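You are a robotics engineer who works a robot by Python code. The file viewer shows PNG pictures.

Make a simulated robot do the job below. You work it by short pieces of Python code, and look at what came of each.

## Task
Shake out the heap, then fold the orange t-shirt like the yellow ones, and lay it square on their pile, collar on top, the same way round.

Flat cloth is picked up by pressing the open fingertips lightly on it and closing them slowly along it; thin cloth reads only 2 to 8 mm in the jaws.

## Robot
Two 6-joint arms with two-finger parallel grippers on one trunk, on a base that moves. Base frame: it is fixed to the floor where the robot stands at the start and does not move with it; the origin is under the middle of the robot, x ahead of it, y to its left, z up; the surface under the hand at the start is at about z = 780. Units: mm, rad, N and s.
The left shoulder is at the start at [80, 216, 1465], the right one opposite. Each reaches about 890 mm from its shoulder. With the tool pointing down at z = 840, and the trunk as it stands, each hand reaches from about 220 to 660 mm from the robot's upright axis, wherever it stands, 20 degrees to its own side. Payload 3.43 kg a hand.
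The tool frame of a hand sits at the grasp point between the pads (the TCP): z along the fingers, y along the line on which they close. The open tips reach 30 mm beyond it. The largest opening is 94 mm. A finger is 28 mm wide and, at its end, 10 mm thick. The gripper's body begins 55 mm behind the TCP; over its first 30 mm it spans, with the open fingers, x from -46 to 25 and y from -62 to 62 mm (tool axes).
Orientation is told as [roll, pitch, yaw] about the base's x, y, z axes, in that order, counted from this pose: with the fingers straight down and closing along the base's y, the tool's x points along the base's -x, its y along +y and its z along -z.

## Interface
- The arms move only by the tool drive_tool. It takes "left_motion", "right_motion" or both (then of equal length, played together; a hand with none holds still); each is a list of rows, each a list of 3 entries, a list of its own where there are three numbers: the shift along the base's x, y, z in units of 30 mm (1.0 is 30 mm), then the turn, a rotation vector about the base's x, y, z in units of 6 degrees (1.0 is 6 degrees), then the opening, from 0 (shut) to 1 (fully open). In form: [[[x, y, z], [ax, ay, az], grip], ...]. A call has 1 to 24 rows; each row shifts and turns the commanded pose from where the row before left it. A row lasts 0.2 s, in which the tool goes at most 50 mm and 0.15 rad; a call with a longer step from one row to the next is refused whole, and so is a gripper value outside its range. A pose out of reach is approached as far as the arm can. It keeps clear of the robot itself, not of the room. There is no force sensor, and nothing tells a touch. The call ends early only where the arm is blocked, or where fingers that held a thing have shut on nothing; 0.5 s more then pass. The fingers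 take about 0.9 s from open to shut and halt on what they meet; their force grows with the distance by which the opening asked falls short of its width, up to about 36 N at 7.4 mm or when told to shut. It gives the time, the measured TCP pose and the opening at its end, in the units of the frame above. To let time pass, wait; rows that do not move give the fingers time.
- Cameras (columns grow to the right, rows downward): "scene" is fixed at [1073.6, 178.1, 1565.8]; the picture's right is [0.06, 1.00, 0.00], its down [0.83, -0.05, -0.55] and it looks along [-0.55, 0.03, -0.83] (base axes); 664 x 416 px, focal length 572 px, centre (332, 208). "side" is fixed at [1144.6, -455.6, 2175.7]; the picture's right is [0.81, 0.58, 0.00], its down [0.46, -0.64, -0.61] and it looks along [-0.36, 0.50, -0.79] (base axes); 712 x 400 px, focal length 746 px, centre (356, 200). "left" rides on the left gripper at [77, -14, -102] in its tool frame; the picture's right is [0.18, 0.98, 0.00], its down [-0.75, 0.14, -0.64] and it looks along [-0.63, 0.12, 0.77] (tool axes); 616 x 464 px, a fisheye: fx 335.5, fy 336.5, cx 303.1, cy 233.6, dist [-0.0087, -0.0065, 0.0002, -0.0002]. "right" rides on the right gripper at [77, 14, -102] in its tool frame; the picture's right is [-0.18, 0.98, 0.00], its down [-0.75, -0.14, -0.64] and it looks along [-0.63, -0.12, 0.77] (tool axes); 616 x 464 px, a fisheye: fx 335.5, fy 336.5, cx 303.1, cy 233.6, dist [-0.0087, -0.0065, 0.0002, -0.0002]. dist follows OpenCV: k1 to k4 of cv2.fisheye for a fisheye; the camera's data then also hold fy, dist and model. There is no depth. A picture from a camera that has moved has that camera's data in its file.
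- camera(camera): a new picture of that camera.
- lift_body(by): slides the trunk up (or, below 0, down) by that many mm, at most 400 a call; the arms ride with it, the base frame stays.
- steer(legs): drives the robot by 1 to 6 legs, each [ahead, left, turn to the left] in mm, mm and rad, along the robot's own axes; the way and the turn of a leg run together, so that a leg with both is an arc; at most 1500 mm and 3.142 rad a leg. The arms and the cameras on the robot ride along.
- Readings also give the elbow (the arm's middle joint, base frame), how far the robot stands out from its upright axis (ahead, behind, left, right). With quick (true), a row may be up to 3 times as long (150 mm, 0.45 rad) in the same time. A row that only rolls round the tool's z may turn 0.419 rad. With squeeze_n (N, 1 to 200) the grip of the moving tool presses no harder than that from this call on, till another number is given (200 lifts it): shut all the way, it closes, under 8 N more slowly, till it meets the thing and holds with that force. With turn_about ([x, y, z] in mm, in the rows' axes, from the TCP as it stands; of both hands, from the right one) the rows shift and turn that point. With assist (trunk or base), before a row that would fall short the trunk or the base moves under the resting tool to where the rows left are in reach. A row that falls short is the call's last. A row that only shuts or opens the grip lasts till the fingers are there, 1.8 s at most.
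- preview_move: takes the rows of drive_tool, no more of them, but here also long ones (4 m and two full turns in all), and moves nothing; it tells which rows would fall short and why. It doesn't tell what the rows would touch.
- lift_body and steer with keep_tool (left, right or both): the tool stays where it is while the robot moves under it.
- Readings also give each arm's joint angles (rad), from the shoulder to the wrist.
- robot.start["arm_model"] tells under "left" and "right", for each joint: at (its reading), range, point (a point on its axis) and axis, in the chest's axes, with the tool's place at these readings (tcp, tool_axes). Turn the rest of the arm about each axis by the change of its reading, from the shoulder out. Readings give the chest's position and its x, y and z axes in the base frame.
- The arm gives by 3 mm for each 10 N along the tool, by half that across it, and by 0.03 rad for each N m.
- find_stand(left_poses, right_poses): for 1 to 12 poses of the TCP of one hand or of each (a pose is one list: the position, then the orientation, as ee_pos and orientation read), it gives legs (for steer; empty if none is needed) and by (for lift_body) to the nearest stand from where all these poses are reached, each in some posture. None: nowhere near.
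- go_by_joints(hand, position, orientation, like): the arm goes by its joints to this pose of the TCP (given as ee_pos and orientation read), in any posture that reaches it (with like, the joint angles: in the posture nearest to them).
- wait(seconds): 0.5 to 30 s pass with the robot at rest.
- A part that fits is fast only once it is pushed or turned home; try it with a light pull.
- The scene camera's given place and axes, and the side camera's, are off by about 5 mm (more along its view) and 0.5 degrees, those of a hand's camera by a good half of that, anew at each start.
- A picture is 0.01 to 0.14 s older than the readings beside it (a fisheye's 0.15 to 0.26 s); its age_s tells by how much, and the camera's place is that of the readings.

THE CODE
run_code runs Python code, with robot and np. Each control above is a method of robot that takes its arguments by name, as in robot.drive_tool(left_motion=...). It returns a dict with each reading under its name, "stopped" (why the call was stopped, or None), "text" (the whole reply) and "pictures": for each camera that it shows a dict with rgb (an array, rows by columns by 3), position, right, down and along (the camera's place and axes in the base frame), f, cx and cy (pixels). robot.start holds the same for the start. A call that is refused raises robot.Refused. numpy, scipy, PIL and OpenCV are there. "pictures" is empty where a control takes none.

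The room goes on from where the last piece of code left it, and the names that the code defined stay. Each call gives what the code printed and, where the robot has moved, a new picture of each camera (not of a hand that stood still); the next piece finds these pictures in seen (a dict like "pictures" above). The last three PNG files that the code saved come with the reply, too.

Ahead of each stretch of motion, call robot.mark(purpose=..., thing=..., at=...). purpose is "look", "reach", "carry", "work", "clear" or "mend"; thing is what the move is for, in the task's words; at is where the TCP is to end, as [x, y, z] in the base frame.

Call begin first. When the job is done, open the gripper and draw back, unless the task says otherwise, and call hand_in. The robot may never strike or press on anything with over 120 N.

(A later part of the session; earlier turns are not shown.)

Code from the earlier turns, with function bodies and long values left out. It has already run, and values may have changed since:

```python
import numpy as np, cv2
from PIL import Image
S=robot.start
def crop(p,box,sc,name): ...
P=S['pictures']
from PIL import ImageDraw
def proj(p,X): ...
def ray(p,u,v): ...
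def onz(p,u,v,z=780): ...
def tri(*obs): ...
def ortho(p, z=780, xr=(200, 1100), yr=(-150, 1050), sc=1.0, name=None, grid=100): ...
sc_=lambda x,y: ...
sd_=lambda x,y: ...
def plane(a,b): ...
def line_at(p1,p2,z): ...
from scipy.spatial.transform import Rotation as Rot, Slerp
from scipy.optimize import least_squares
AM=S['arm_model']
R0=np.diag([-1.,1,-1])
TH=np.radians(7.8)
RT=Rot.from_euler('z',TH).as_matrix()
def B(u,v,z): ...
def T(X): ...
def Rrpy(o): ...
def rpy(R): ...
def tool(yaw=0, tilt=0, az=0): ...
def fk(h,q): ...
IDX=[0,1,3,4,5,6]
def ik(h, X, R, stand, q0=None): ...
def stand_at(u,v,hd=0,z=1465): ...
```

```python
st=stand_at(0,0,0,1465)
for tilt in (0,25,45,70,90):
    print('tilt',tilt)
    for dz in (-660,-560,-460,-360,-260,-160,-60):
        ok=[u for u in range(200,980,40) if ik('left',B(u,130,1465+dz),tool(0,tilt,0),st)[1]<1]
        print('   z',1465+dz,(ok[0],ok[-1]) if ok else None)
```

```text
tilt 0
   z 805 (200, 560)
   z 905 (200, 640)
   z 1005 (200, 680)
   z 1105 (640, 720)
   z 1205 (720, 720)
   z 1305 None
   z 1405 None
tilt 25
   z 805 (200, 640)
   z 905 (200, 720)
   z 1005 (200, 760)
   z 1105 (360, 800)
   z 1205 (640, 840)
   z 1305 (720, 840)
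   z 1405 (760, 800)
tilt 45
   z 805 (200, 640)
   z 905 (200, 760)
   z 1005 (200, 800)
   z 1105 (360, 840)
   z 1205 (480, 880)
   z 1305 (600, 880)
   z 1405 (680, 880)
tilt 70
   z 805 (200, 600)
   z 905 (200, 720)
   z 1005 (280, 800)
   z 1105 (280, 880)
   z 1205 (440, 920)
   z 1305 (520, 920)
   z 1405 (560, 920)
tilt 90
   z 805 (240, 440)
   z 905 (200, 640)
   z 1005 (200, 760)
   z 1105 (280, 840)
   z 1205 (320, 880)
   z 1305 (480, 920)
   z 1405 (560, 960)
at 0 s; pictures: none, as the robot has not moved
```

```python
cur=dict(S)
def upd(r):
    global cur
    cur=r
    if r.get('stopped'): print('STOPPED',r['stopped'])
    return r
def status():
    for h in ('left','right'):
        R=Rrpy(cur[h+'_orientation'])
        print(h,'T',T(cur[h+'_ee_pos']).round(1),'z-axis',T(R[:,2]).round(2),'y-axis',T(R[:,1]).round(2),'gap',cur[h+'_finger_gap'],'q',np.round(cur[h+'_joint angles'],2),'elb',T(cur[h+'_elbow']).round())
    b=cur['robot x, y, heading']; print('base T',T([b[0],b[1],0]).round(),round(np.degrees(b[2]-TH),1),'chest',cur['chest position'][2],'t',cur['clock'])
def go_stand(u,v,hd=0,**kw):
    b=cur['robot x, y, heading']; X=B(u,v,0); d=X[:2]-np.array(b[:2]); tn=TH+np.radians(hd)-b[2]
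    a=-(b[2]+tn/2); c,s=np.cos(a),np.sin(a); k=1 if abs(tn)<1e-4 else (tn/2)/np.sin(tn/2)
    leg=[float(k*(c*d[0]-s*d[1])),float(k*(s*d[0]+c*d[1])),float(tn)]
    return upd(robot.steer(legs=[leg],**kw))
def mark(p,th,at): robot.mark(purpose=p,thing=th,at=[float(round(a,1)) for a in B(*at)])
def orthoT(p,z=780,ur=(500,1180),vr=(-100,700),sc=1.5,name=None,grid=50):
    us=np.arange(ur[1],ur[0],-1/sc); vs=np.arange(vr[1],vr[0],-1/sc)
    V,U=np.meshgrid(vs,us)
    uv=proj(p,np.stack([U,V,np.full_like(U,z)],-1)@RT.T).astype(np.float32)
    im=cv2.remap(p['rgb'],uv[...,0],uv[...,1],cv2.INTER_CUBIC)
    I=Image.fromarray(im); D=ImageDraw.Draw(I,'RGBA')
    if grid:
        for x in range(int(np.ceil(ur[0]/grid))*grid,ur[1]+1,grid):
            D.line([(0,(ur[1]-x)*sc),(I.width,(ur[1]-x)*sc)],fill=(0,255,255,60)); D.text((2,(ur[1]-x)*sc),str(x),fill=(255,255,255,255))
        for y in range(int(np.ceil(vr[0]/grid))*grid,vr[1]+1,grid):
            D.line([((vr[1]-y)*sc,0),((vr[1]-y)*sc,I.height)],fill=(0,255,255,60)); D.text(((vr[1]-y)*sc+2,2),str(y),fill=(255,255,255,255))
    if name: I.save(name)
    return I
mark('reach','orange t-shirt',(755,190,810))
r=go_stand(260,190,0); print(r['text']); status()
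```

```text
clock: 3.1
left_ee_pos: [607.8, 725.3, 992.8]
left_orientation: [0.002, 0.0, 0.136]
left_finger_gap: 94.0
left_joint angles: [0.574, 0.234, 0.0, 1.693, 0.0, -1.929, -0.574]
left_elbow: [373.0, 524.0, 1121.0]
right_ee_pos: [765.9, 311.2, 1062.1]
right_orientation: [-0.002, -0.002, 0.138]
right_finger_gap: 94.0
right_joint angles: [-0.469, 0.524, 0.0, 1.471, -0.003, -1.997, 0.466]
right_elbow: [516.0, 140.0, 1170.0]
trunk travel left (down, up): [-796.0, 44.0]
robot x, y, heading: [231.0, 220.0, 0.136]
stands out: [590.0, 390.0, 510.0, 330.0]
chest position: [230.9, 219.5, 1464.7]
chest axes: [[0.9907, 0.1359, 0.0009], [-0.1359, 0.9907, 0.0011], [-0.0007, -0.0012, 1.0]]
left T [700.6 636.1 992.8] z-axis [ 0.  0. -1.] y-axis [0. 1. 0.] gap 94.0 q [ 0.57  0.23  0.    1.69  0.   -1.93 -0.57] elb [ 441.  469. 1121.]
right T [ 801.   204.4 1062.1] z-axis [ 0. -0. -1.] y-axis [-0.  1. -0.] gap 94.0 q [-0.47  0.52  0.    1.47 -0.   -2.    0.47] elb [ 530.   69. 1170.]
base T [259. 187.   0.] -0.0 chest 1464.7 t 3.1
at 3 s; pictures: scene, right, left, side
```

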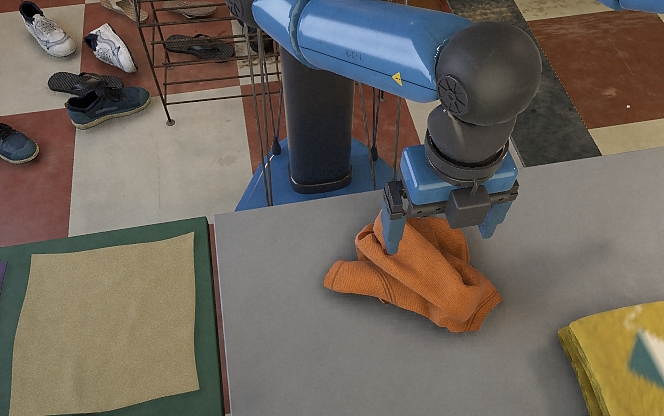

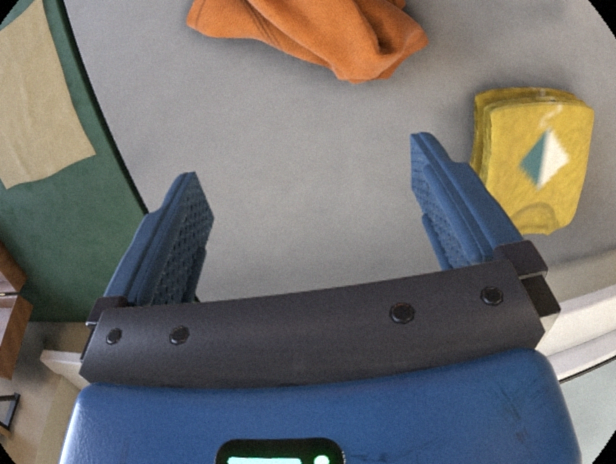

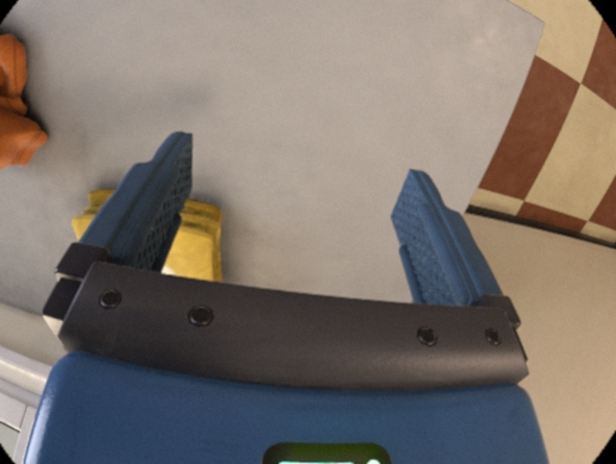

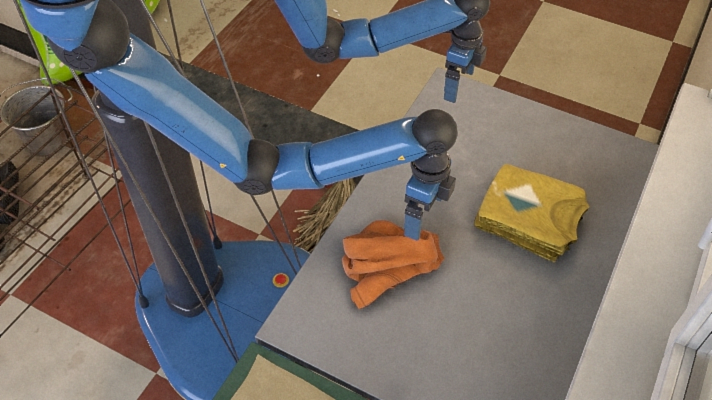

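```python
P1=dict(seen)
crop(P1['right'],(170,0,450,110),5,'a.png')
crop(P1['right'],(450,70,616,250),6,'b.png')
crop(P['scene'],(315,195,515,345),6,'c.png')
```

```text
at 3 s; pictures: a.png, b.png, c.png
```

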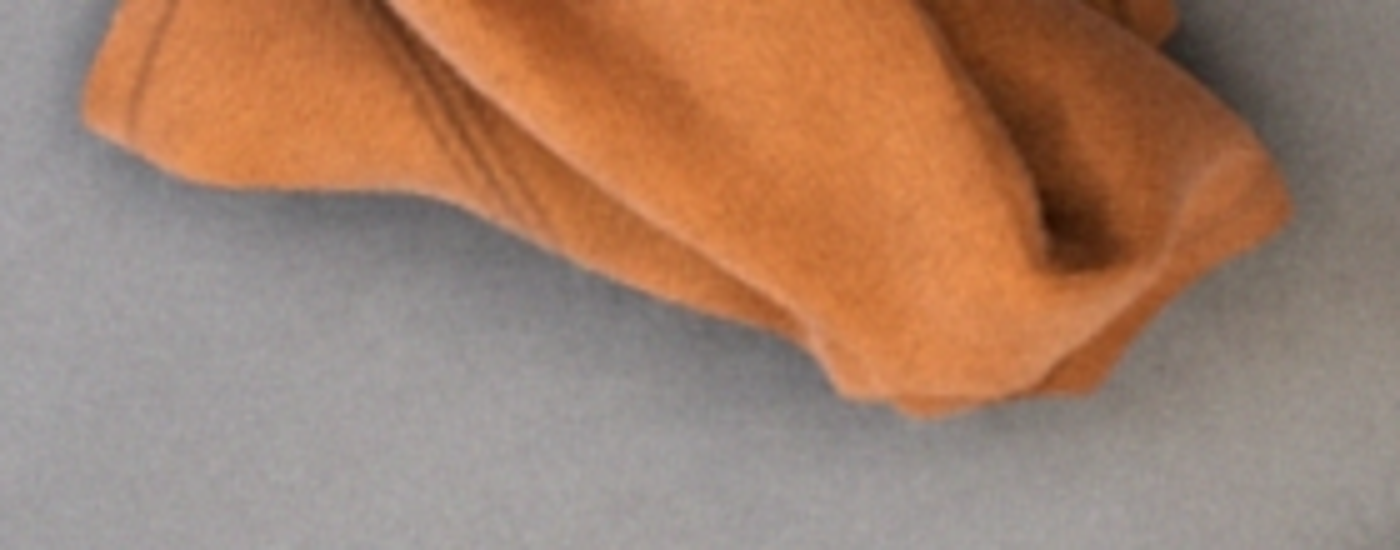

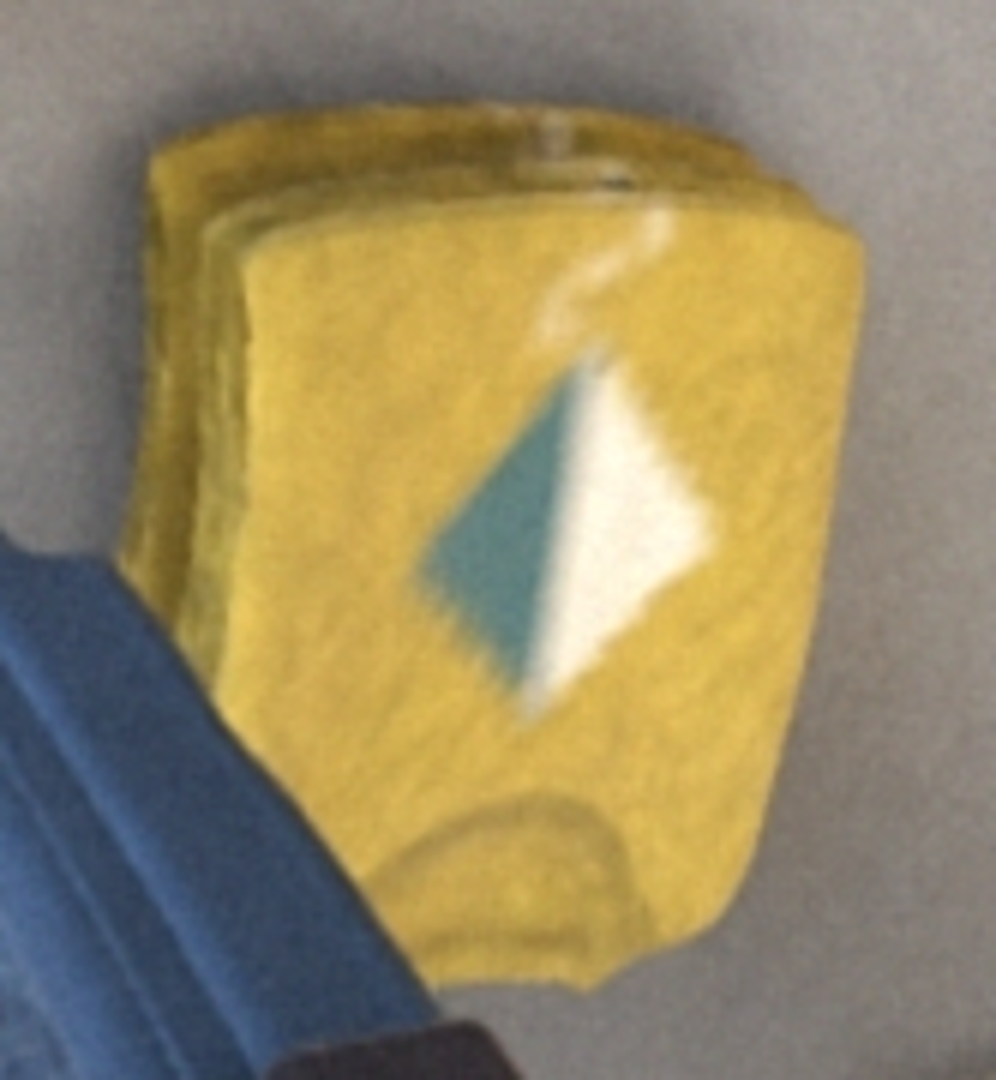

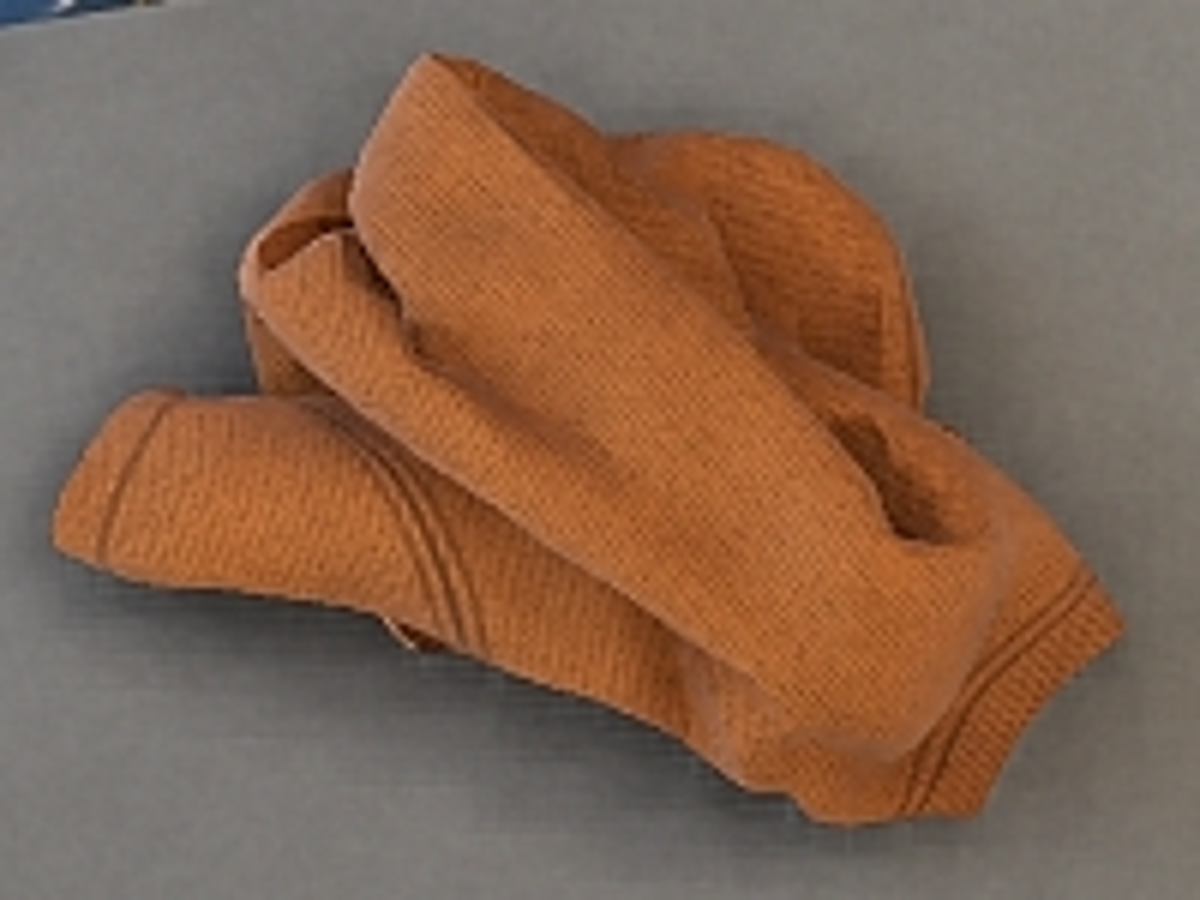

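```python
r1=lambda x,y:(P1['right'],170+x/5,y/5); s1=lambda x,y:(P['scene'],315+x/6,195+y/6); d1=lambda x,y:(P['side'],320+x/6,200+y/6)
def triT(*o):
    X,res=tri(*o); return T(X).round(1),res
print('sleeve tip',triT(r1(83,118),s1(53,540),d1(232,655)))
print('seam top',triT(r1(545,240),s1(472,650),d1(490,492)))
print('collar far',triT(r1(1292,215),s1(1124,632),d1(708,210)))
print('collar near',triT(r1(1097,392),s1(980,815),d1(745,352)))
print('bump',triT(r1(925,418),s1(820,822),d1(705,415)))
print('bump2',triT(r1(845,395),s1(750,790),d1(665,432)))
r2=lambda x,y:(P1['right'],450+x/6,70+y/6); d2=lambda x,y:(P['side'],440+x/6,140+y/6); s2=lambda x,y:(P['scene'],300+x/3.5,180+y/3.5)
print('pile near right',triT(r2(247,258),d2(235,445),s2(945,505)))
print('pile near left',triT(r2(862,240),d2(392,145)))
print('kite bottom',triT(r2(592,348),d2(385,312),s2(1188,524)))
print('kite right',triT(r2(415,575),d2(468,432),s2(1148,658)))
print('kite left',triT(r2(715,530),d2(540,265)))
print('kite top',triT(r2(528,718),d2(610,395)))
print('collar left',triT(r2(590,992),d2(895,403)))
print('far left',triT(r2(720,920),d2(865,297)))
print('bottom near right',triT(r2(150,160),d2(207,503),s2(903,533)))
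print('table corner',triT((P1['left'],544,22),(P['side'],436,68),(P['left'],612,181)))
```

```text
sleeve tip (array([715. ,  90.5, 785.7]), array([2.6, 2.6, 3.7]))
seam top (array([769.4, 184.3, 799.6]), array([1.6, 1.9, 3.2]))
collar far (array([785.9, 350.3, 776.8]), array([3.3, 2.8, 5.9]))
collar near (array([825. , 298.3, 778.1]), array([4.3, 2.8, 6.8]))
bump (array([824.1, 256.5, 791. ]), array([3.1, 2.1, 4.9]))
bump2 (array([815. , 240.2, 796. ]), array([2.6, 2.4, 4.9]))
pile near right (array([857.4, 403.9, 836.2]), array([2.2, 6.4, 4.9]))
pile near left (array([851.3, 561.3, 847.6]), array([2.4, 2.4]))
kite bottom (array([882.1, 495.5, 831.3]), array([3.4, 5.7, 4.5]))
kite right (array([929.9, 451.2, 837.8]), array([3.4, 4.9, 3.5]))
kite left (array([922.6, 534.6, 843.6]), array([2.5, 2.5]))
kite top (array([967.3, 488.2, 843.4]), array([3., 3.]))
collar left (array([1062.4,  540.7,  837.8]), array([4.2, 4.2]))
far left (array([1037.3,  574.9,  846.6]), array([2.6, 2.6]))
bottom near right (array([852. , 403.5, 794.8]), array([1.9, 6.8, 5.3]))
table corner (array([554.7, 855.5, 782.8]), array([5.7, 5.7, 1.7]))
at 3 s; pictures: none, as the robot has not moved
```

```python
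def tips(r,h):
    X=np.array(r[h+'_ee_pos']); R=Rrpy(r[h+'_orientation']); g=r[h+'_finger_gap']/2
    return [X+R@np.array([0,s*(g+5),30]) for s in (-1,1)]
def tile(items,n=4,w=40,sc=7,name='a.png'):
    W=w*sc; rows=(len(items)+n-1)//n; I=Image.new('RGB',(W*n,W*rows))
    for k,(p,uv,lab) in enumerate(items):
        x0=int(round(uv[0]))-w//2; y0=int(round(uv[1]))-w//2
        im=Image.fromarray(p['rgb']).crop((x0,y0,x0+w,y0+w)).resize((W,W),Image.BICUBIC); D=ImageDraw.Draw(im)
        cx=(uv[0]-x0)*sc; cy=(uv[1]-y0)*sc
        D.ellipse([cx-2,cy-2,cx+2,cy+2],fill='red'); D.text((2,2),f'{lab} {uv[0]:.1f},{uv[1]:.1f}',fill='yellow')
        I.paste(im,((k%n)*W,(k//n)*W))
    I.save(name)
R1=dict(cur)
it=[]
for r,PP,tag in ((S,P,'0'),(R1,P1,'1')):
    for c in ('scene','side'):
        for h in ('left','right'):
            for X in tips(r,h):
                uv=proj(PP[c],X)
                if 0<uv[0]<PP[c]['rgb'].shape[1] and 0<uv[1]<400: it.append((PP[c],uv,tag+c+h))
tile(it)
```

```text
at 3 s; pictures: a.png
```

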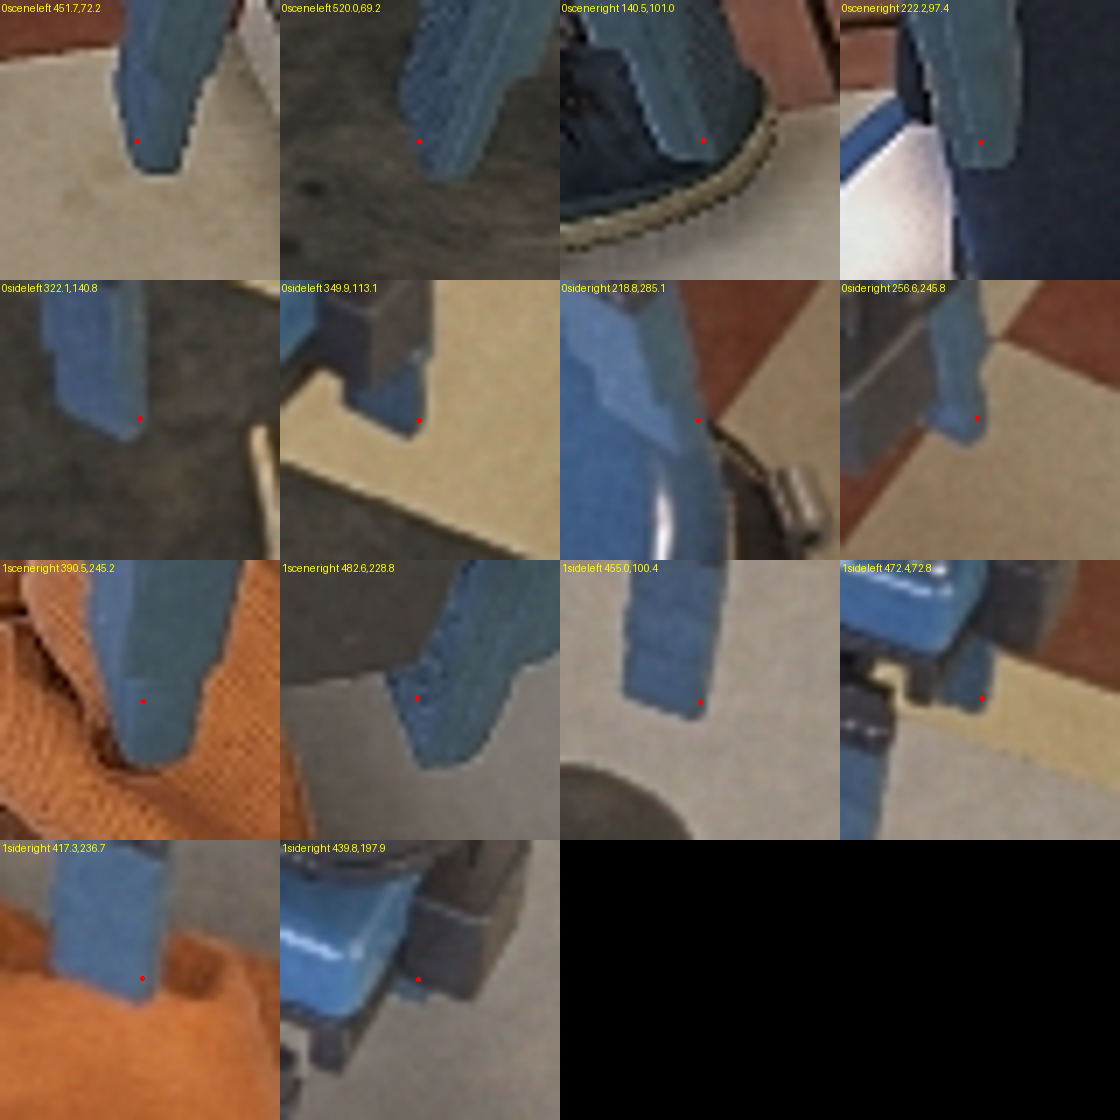

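```python
def subpix(p,u,v,w=4):
    g=cv2.cvtColor(p['rgb'],cv2.COLOR_RGB2GRAY).astype(np.float32)
    c=cv2.cornerSubPix(g,np.array([[[u,v]]],np.float32),(w,w),(-1,-1),(3,40,0.01))[0,0]
    return float(c[0])+0.5,float(c[1])+0.5
cand=[('right',P,177,110),('right',P,330,53),('right',P,72,166),('right',P,15,57),('right',P,489,22),('left',P,182,75),('left',P,361,77),('left',P,49,95),('scene',P,393,65),('scene',P1,79,127),('scene',P1,235,100),('side',P,261,235),('side',P,373,31),('side',P,498,75),('scene',P,551,5),('side',P,544,0),('left',P1,581,84),('left',P1,523,201)]
it=[];FL=[]
for c,PP,u,v in cand:
    uv=subpix(PP[c],u,v); X=onz(PP[c],*uv,z=0); print(c,np.round(uv,1),T(X).round()); it.append((PP[c],uv,c)); FL.append((c,PP[c],uv))
for c,PP,u,v in [('scene',P,214,215),('side',P,256,338),('right',P,307,78),('left',P1,544,22),('side',P,436,68),('left',P,612,181)]:
    it.append((PP[c],(u,v),'tab'+c))
tile(it,n=6,w=30,sc=7)
```

```text
right [174.9 111.6] [ 674. -611.    0.]
right [329.9  53.8] [672.  -9.   0.]
right [ 73.6 165.5] [  675. -1217.     0.]
right [15.4 60.1] [   77. -1216.     0.]
right [488.2  23.1] [670. 590.   0.]
left [180.9  75.5] [667. -16.   0.]
left [361.4  78.2] [667. 585.   0.]
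left [47.8 94.7] [ 668. -623.    0.]
scene [393.3  65.9] [-536.  603.    0.]
scene [ 79.5 127.5] [-450. -593.    0.]
scene [233.7  97. ] [-491.  -30.    0.]
side [259.3 234.4] [ 55. 584.   0.]
side [373.4  31.4] [ -88. 1760.    0.]
side [499.8  75.1] [ 514. 1757.    0.]
scene [549.5   2.9] [-781. 1362.    0.]
side [543.    1.8] [ 512. 2314.    0.]
left [580.8  83.6] [ 533. 1760.    0.]
left [524.1 201.1] [1146. 1758.    0.]
at 3 s; pictures: a.png
```

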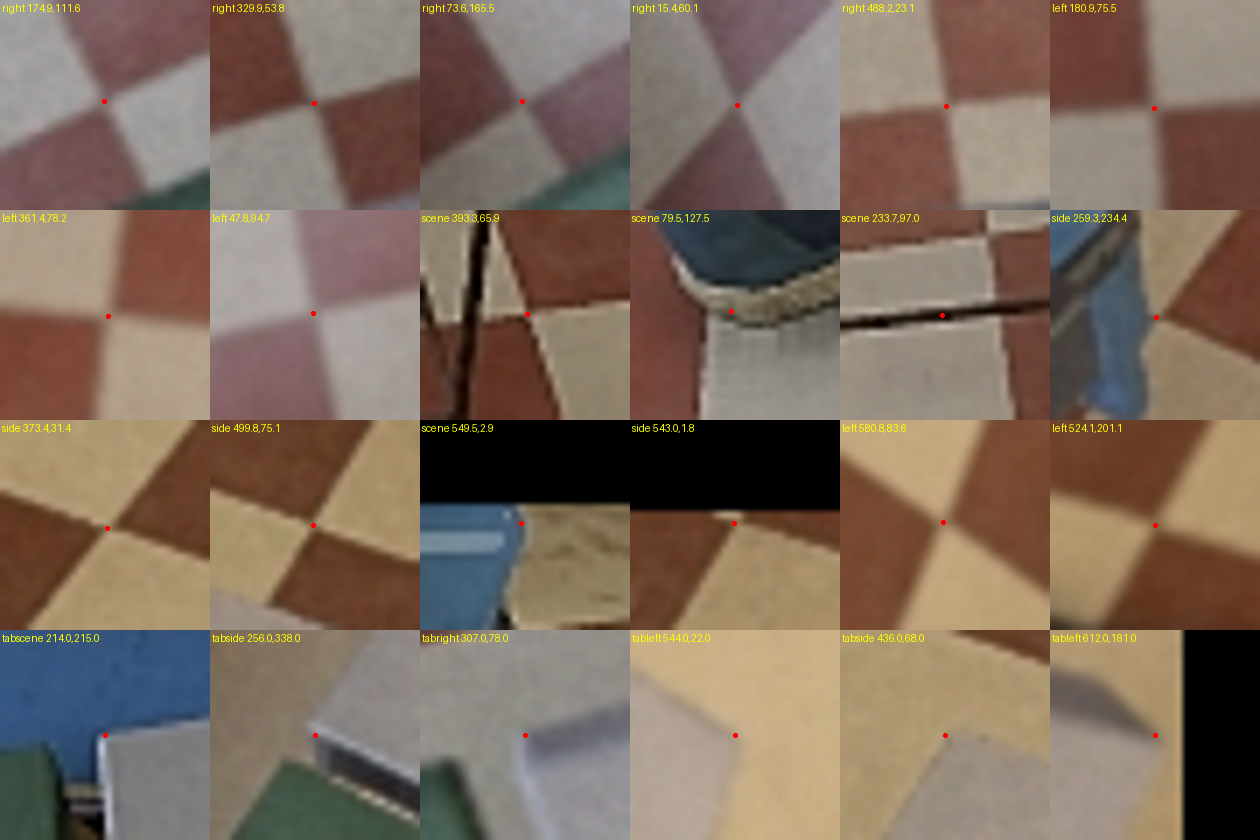

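```python
CAMS=['scene','side','left','right']
def adj(p,x):
    q=dict(p); A=np.array([p['right'],p['down'],p['along']]).T
    A2=A@Rot.from_rotvec(x[3:6]).as_matrix()
    q['position']=p['position']+A@x[:3]; q['right'],q['down'],q['along']=A2.T
    return q
def tp(r,h,loc): return np.array(r[h+'_ee_pos'])+Rrpy(r[h+'_orientation'])@np.array(loc,float)
known=[('scene',P,tp(S,'left',(-14,-52,30)),(454.6,76.9)),('scene',P,tp(S,'left',(-14,52,30)),(523.4,75.2)),
('scene',P,tp(S,'right',(-14,-52,30)),(138.9,104.1)),('scene',P,tp(S,'right',(-14,52,30)),(222.1,101.3)),
('scene',P,tp(R1,'right',(-14,-52,30)),(392.5,254.8)),('scene',P,tp(R1,'right',(-14,52,30)),(486.9,238.9)),
('side',P,tp(S,'left',(0,-57,30)),(315.5,141.4)),('side',P,tp(S,'left',(0,47,30)),(344,113.2)),('side',P,tp(R1,'left',(0,-57,30)),(449.3,101.1)),('side',P,tp(R1,'right',(0,-57,30)),(411.1,238.3))]
grid=[('right',P,(1,-1),(174.9,111.6)),('right',P,(1,0),(329.9,53.8)),('right',P,(1,-2),(73.6,165.5)),('right',P,(0,-2),(15.4,60.1)),('right',P,(1,1),(488.2,23.1)),
('left',P,(1,0),(180.9,75.5)),('left',P,(1,1),(361.4,78.2)),('left',P,(1,-1),(47.8,94.7)),('scene',P,(-1,1),(393.3,65.9)),('scene',P1,(-1,0),subpix(P1['scene'],240,85,3)),('side',P,(0,1),(259.3,234.4))]
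free={'tc1':[('scene',P,(213.7,215.3)),('side',P,(255.6,337)),('right',P,(307,80.5))],'tc2':[('left',P1,(544.5,22.5)),('side',P,(437,67.5)),('left',P,(612,181.5))],
'fl':[('side',P,(499.8,75.1)),('left',P1,(580.8,83.6))]}
def add(n,*o): free[n]=[([c for c in CAMS for PP in (P,P1) if PP[c] is a[0]][0],(P if any(a[0] is P[c] for c in CAMS) else P1),a[1:]) for a in o]
add('sl',r1(83,118),s1(53,540),d1(232,655)); add('seam',r1(545,240),s1(472,650),d1(490,492)); add('c1',r1(1292,215),s1(1124,632),d1(708,210)); add('c2',r1(1097,392),s1(980,815),d1(745,352))
add('pnr',r2(247,258),d2(235,445),s2(945,505)); add('kb',r2(592,348),d2(385,312),s2(1188,524)); add('kr',r2(415,575),d2(468,432),s2(1148,658))
add('kl',r2(715,530),d2(540,265)); add('kt',r2(528,718),d2(610,395)); add('cl',r2(590,992),d2(895,403)); add('pnl',r2(862,240),d2(392,145))
names=list(free); X0=[tri(*[(PP[c],*uv) for c,PP,uv in free[n]])[0] for n in names]
def res(x):
    cx={c:x[6*i:6*i+6] for i,c in enumerate(CAMS)}; g=x[24:28]; pts=x[28:].reshape(-1,3); o=[]
    for i,c in enumerate(CAMS):
        k=1 if i<2 else .55
        o+=list(cx[c][:3]/(np.array([4,4,8])*k))+list(cx[c][3:]/(0.007*k))
    for c,PP,X,uv in known: o+=list((proj(adj(PP[c],cx[c]),X)-uv)/1.0)
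    for c,PP,ij,uv in grid:
        X=B(g[0],g[1],0)+Rot.from_euler('z',TH+g[2]).apply([ij[0]*g[3],ij[1]*g[3],0]); o+=list((proj(adj(PP[c],cx[c]),X)-uv)/0.6)
    for n,X in zip(names,pts):
        for c,PP,uv in free[n]: o+=list((proj(adj(PP[c],cx[c]),X)-uv)/1.0)
    o+=[(pts[0][2]-pts[1][2])/1,(pts[0][2]-780)/5]
    return np.array(o)
sol=least_squares(res,np.r_[np.zeros(24),68,-10,0,600,np.ravel(X0)],loss='soft_l1',x_scale='jac')
CAL={c:sol.x[6*i:6*i+6] for i,c in enumerate(CAMS)}
for c in CAMS: print(c,CAL[c][:3].round(1),np.degrees(CAL[c][3:]).round(2))
print(sol.x[24:28], np.sqrt(np.mean(sol.fun**2)), np.abs(sol.fun).max())
for n,X in zip(names,sol.x[28:].reshape(-1,3)): print(n,T(X).round(1))
def cal(PP): return {c:adj(PP[c],CAL[c]) for c in PP if c in CAL}
C0=cal(P); C1=cal(P1)
orthoT(C0['side'],z=838,ur=(780,1120),vr=(340,660),sc=3,name='a.png'); orthoT(C1['right'],z=838,ur=(780,1120),vr=(340,660),sc=3,name='b.png'); orthoT(C0['scene'],z=800,ur=(560,880),vr=(50,400),sc=3,name='c.png')
```

```text
scene [ 1.9 -0.1  2. ] [-0.26 -0.1  -0.58]
side [-0.3  0.2  4.9] [-0.02  0.39 -0.12]
left [0.4 0.  4.3] [-0.2   0.27  0.11]
right [0.7 1.9 5.5] [ 0.17 -0.05  0.18]
[ 7.35147082e+01 -8.56459309e+00  2.05849965e-04  5.99796436e+02] 0.44265703138246304 1.4576249693542143
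tc1 [560.  -58.3 776.7]
tc2 [561.1 866.5 776.7]
fl [ 538.4 1738.    27.8]
sl [721.6  92.8 789. ]
seam [774.8 185.4 802.6]
c1 [791.9 349.4 782.2]
c2 [830.8 298.9 782.2]
pnr [862.6 404.  837.3]
kb [886.5 495.1 833.7]
kr [933.7 451.6 839.8]
kl [931.9 543.5 835.1]
kt [976.5 495.  836.6]
cl [1072.1  547.4  832. ]
pnl [860.  573.7 836.4]
at 3 s; pictures: a.png, b.png, c.png
```

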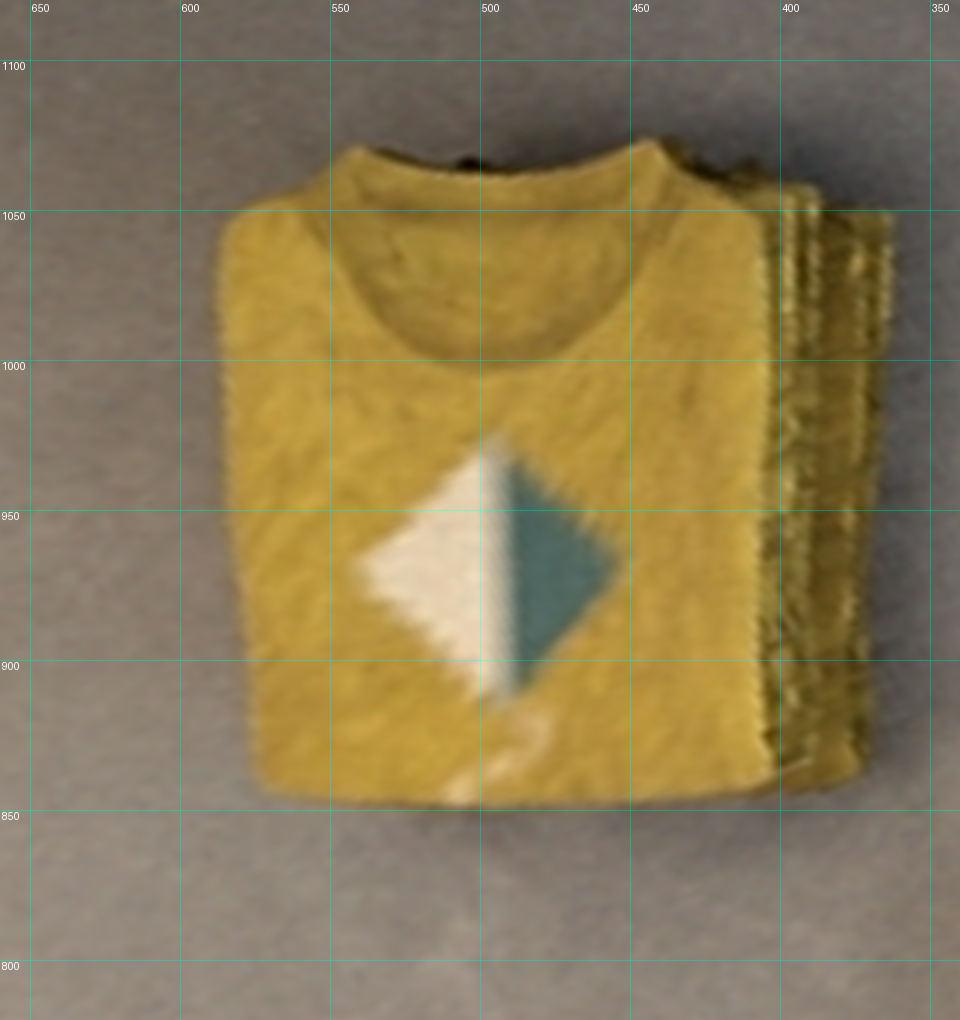

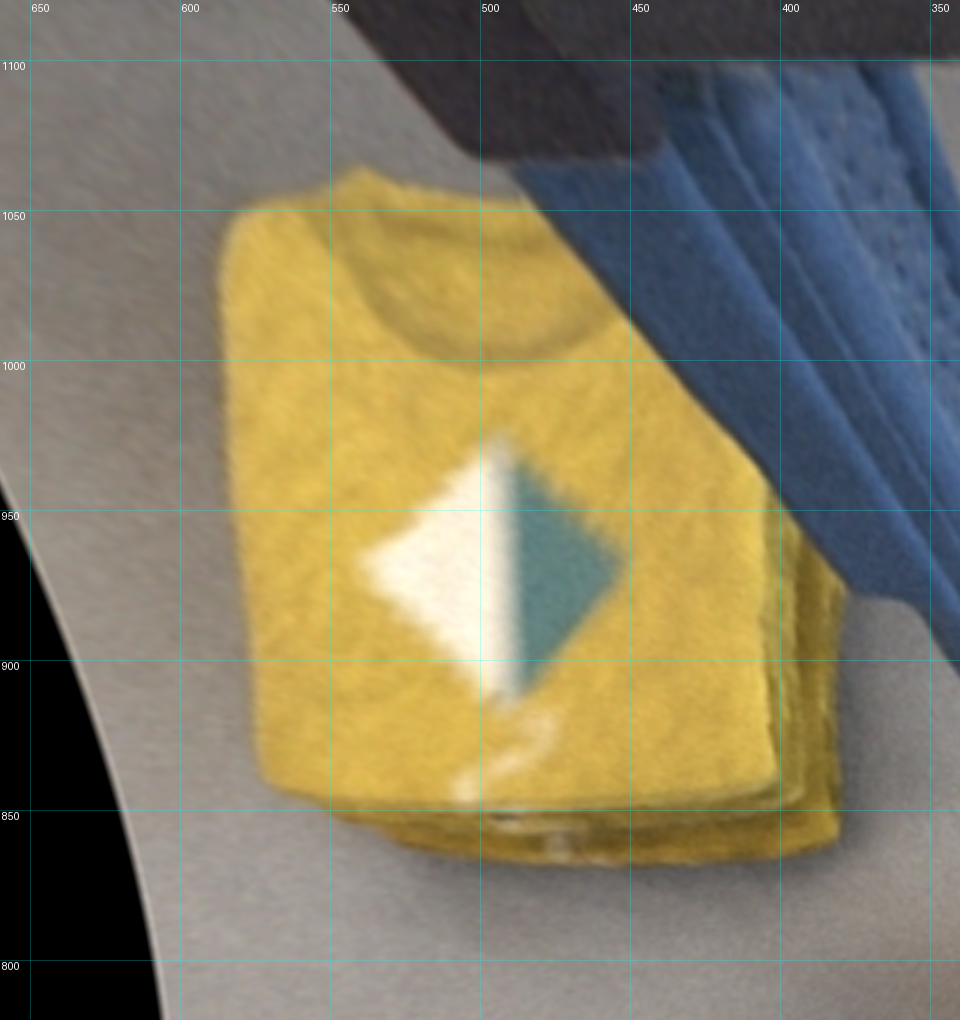

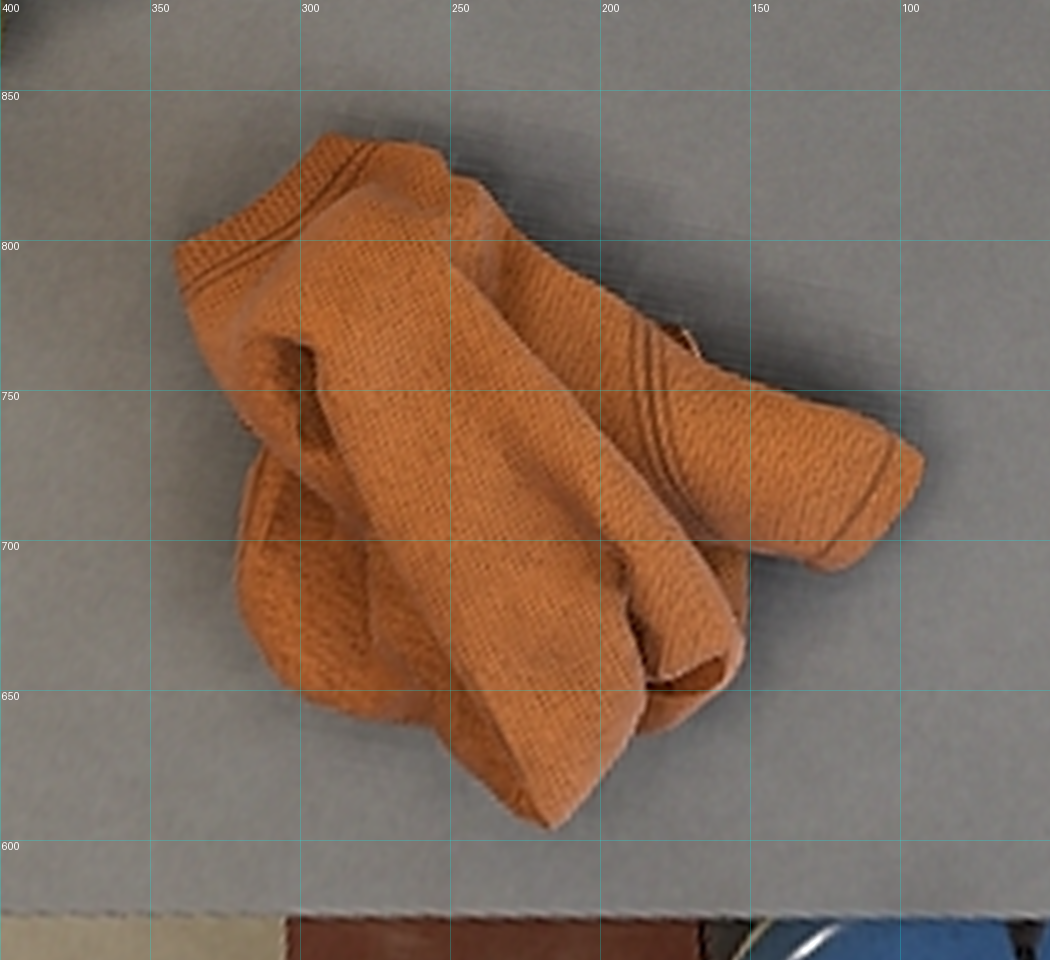

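```python
from scipy.interpolate import PchipInterpolator
GR={'left':1.0,'right':1.0}
def pose(h): return T(cur[h+'_ee_pos']),Rrpy(cur[h+'_orientation'])
def stand_now():
    c=cur['chest position']; return (c[0],c[1],cur['robot x, y, heading'][2],c[2])
def track(h,keys,start=None):
    # keys: (row number, pos(T) or None, R or None, grip or None)
    p,R=pose(h) if start is None else start; g=GR[h]; ts=[0];ps=[p];Rs=[R];gs=[g]
    for t,a,b,c in keys:
        ts.append(t); ps.append(ps[-1] if a is None else np.array(a,float)); Rs.append(Rs[-1] if b is None else b); gs.append(gs[-1] if c is None else c)
    tt=np.arange(ts[-1]+1)
    Pp=PchipInterpolator(ts,np.array(ps))(tt); Rr=Slerp(ts,Rot.from_matrix(np.array(Rs)))(tt).as_matrix()
    return Pp,Rr,np.interp(tt,ts,gs)
def rows(tr):
    Pp,Rr,g=tr; out=[]
    for i in range(1,len(Pp)):
        d=RT@(Pp[i]-Pp[i-1]); w=Rot.from_matrix(Rr[i]@Rr[i-1].T).as_rotvec()
        out.append([[float(a) for a in d/30],[float(a) for a in np.degrees(w)/6],float(np.clip(g[i],0,1))])
    return out
def check(h,tr,st=None,verbose=True,q0=None):
    Pp,Rr,g=tr; st=st or stand_now(); q=np.array(cur[h+'_joint angles'] if q0 is None else q0); E=[];Q=[];PT=[]
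    for p,R in zip(Pp,Rr):
        q,e,pts=ik(h,B(*p),R,st,q); E.append(e);Q.append(q);PT.append(pts@RT)
    ds=np.linalg.norm(np.diff(Pp,axis=0),axis=1); dr=[np.linalg.norm(Rot.from_matrix(Rr[i]@Rr[i-1].T).as_rotvec()) for i in range(1,len(Rr))]
    if verbose: print(h,'rows',len(ds),'max step',ds.max().round(1),np.round(max(dr),3),'ik err',np.round(max(E),1),'at',int(np.argmax(E)),'max dq',np.abs(np.diff(Q,axis=0)).max().round(2),'q end',Q[-1].round(2),'min elbow z',min(p[3][2] for p in PT).round())
    return np.array(Q),np.array(PT)
def play(L=None,R=None,**kw):
    a={}; 
    if L is not None: a['left_motion']=rows(L)
    if R is not None: a['right_motion']=rows(R)
    n=len(next(iter(a.values()))); k=int(np.ceil(n/24)); m=int(np.ceil(n/k))
    for i in range(0,n,m):
        r=upd(robot.drive_tool(**{h:v[i:i+m] for h,v in a.items()},**kw))
        if L is not None: GR['left']=float(L[2][min(i+m,n)])
        if R is not None: GR['right']=float(R[2][min(i+m,n)])
        if r['stopped']: print(r['text']); break
    for h,tr in (('left',L),('right',R)):
        if tr is not None:
            p,Rm=pose(h); print(h,'off',(p-tr[0][-1]).round(1),np.degrees(Rot.from_matrix(Rm@tr[1][-1].T).magnitude()).round(1))
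    return r
def preview(L=None,R=None,**kw):
    a={}
    if L is not None: a['left_motion']=rows(L)[:24]
    if R is not None: a['right_motion']=rows(R)[:24]
    print(robot.preview_move(**a,**kw)['text'])
G1=np.array([743.,130,809])
L=track('left',[(9,(735,340,975),tool(40),0.8),(17,(G1[0],G1[1],880),tool(70),0.64)])
Rr_=track('right',[(8,(770,-20,1085),tool(-35,25,45),None),(17,(740,-130,1130),tool(-80,55,60),None)])
check('left',L);check('right',Rr_); preview(L,Rr_)
print(ik('left',B(*G1),tool(70),stand_now())[:2])
for p,R in [((830,250,1400),tool(-90,65,-15)),((830,250,1400),tool(-90,50,-15)),((800,250,1380),tool(-90,70,-15))]:
    print(ik('left',B(*p),R,stand_now())[:2])
```

```text
left rows 17 max step 36.4 0.078 ik err 0.0 at 1 max dq 0.16 q end [-0.59  0.39  0.    1.11  0.   -1.5   1.81] min elbow z 1110.0
right rows 17 max step 35.2 0.11 ik err 0.0 at 1 max dq 0.13 q end [ 0.66  0.2   0.    1.9   1.08 -1.97  1.26] min elbow z 1113.0
every row is in reach
(array([-5.91082747e-01,  4.95006897e-01,  0.00000000e+00,  7.04513700e-01,
        3.36618062e-04, -1.19982030e+00,  1.81275724e+00]), np.float64(6.534573679034208e-13))
(array([-0.31976647,  0.58230257,  0.        ,  2.36104786, -0.05402996,
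       -1.80955468, -1.29712353]), np.float64(2.6921337590970294e-13))
(array([-0.31675129,  0.68879414,  0.        ,  2.26307907, -0.04994445,
       -2.00713   , -1.2978102 ]), np.float64(17.20411107837495))
(array([-0.35325107,  0.42569509,  0.        ,  2.47886817, -0.08645606,
       -1.68412262, -1.28729394]), np.float64(2.9931591423790495e-13))
at 3 s; pictures: scene, side
```

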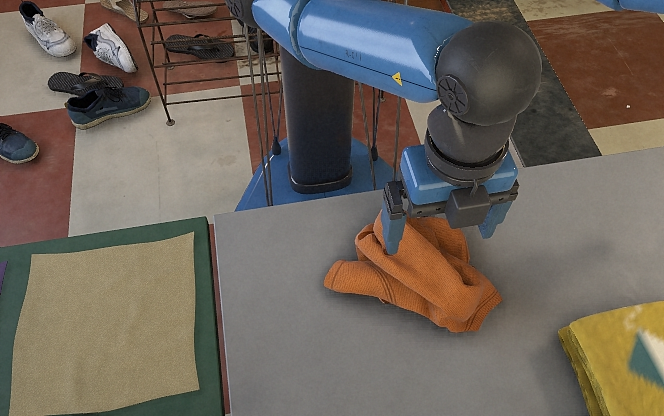

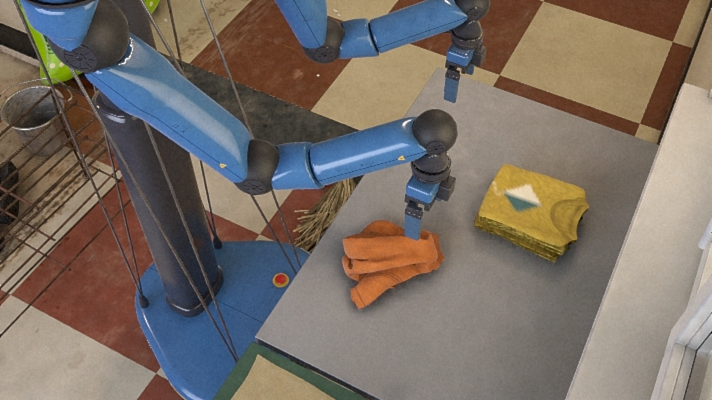

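```python
mark('reach','orange t-shirt',G1)
play(L,Rr_); status()
```

```text
left off [ 1.   1.8 -0.9] 0.2
right off [ 1.2  1.  -0.5] 0.4
left T [744.  131.8 879.1] z-axis [ 0. -0. -1.] y-axis [-0.94  0.34 -0.  ] gap 60.0 q [-0.59  0.39  0.    1.11 -0.   -1.5   1.82] elb [ 483.  307. 1144.]
right T [ 741.2 -129.  1129.5] z-axis [ 0.41  0.71 -0.57] y-axis [ 0.85 -0.06  0.53] gap 94.0 q [ 0.66  0.2   0.    1.9   1.08 -1.97  1.26] elb [ 427.  -95. 1118.]
base T [259. 187.   0.] -0.0 chest 1464.7 t 7.2
at 7 s; pictures: scene, right, left, side
```

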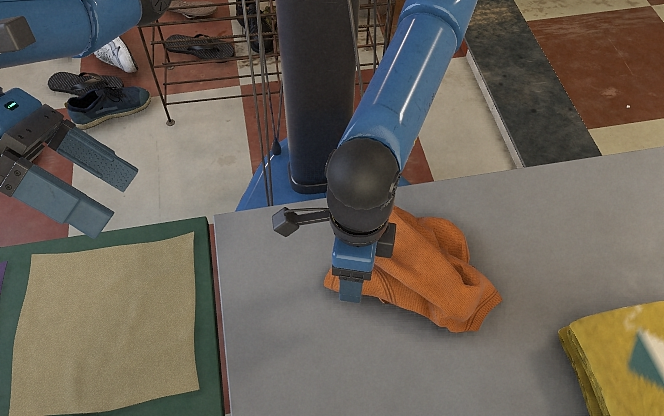

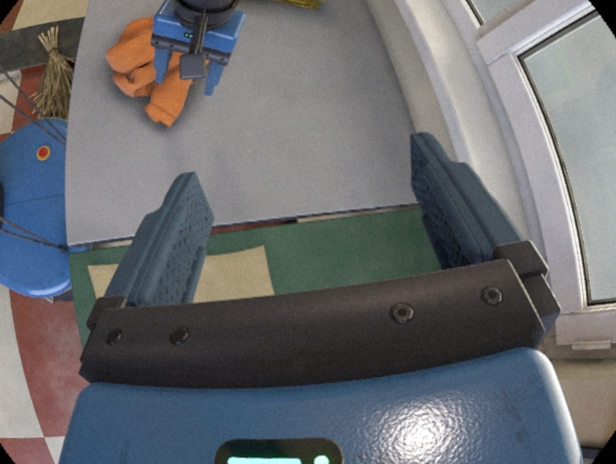

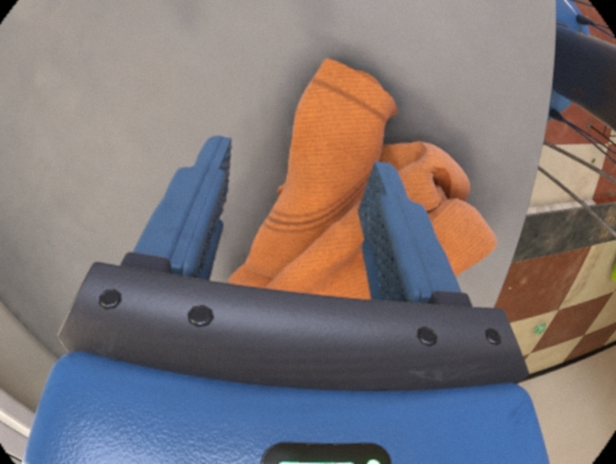

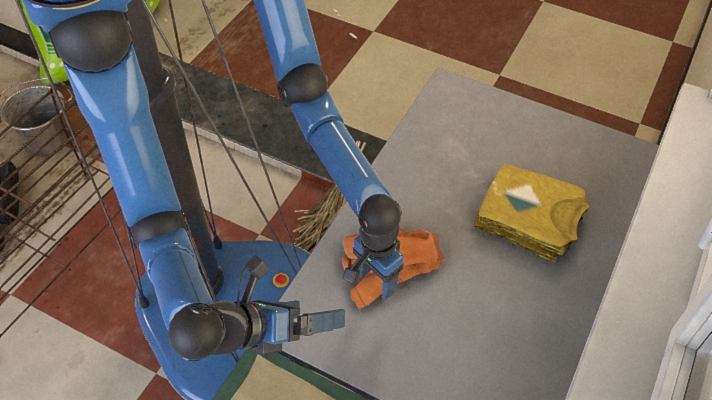

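```python
C=cal(seen)
def overlay(p,X,R,gap,box=None,sc=3,name='a.png',extra=[]):
    box=box or (0,0,p['rgb'].shape[1],p['rgb'].shape[0])
    im=Image.fromarray(p['rgb']).crop(box); im=im.resize((int(im.width*sc),int(im.height*sc)),Image.BICUBIC); D=ImageDraw.Draw(im)
    for X,R,gap in [(X,R,gap)]+extra:
      for s in (-1,1):
        pts=[B(*X)+R@np.array([a,s*(gap/2+b),30]) for a,b in ((-14,0),(14,0),(14,10),(-14,10),(-14,0))]
        uv=(proj(p,pts)-box[:2])*sc; D.line([tuple(a) for a in uv],fill='lime',width=2)
    im.save(name)
overlay(C['left'],G1,tool(70),60,(200,30,520,300),4,'a.png')
crop(seen['right'],(90,0,270,140),6,'b.png')
```

```text
at 7 s; pictures: a.png, b.png
```

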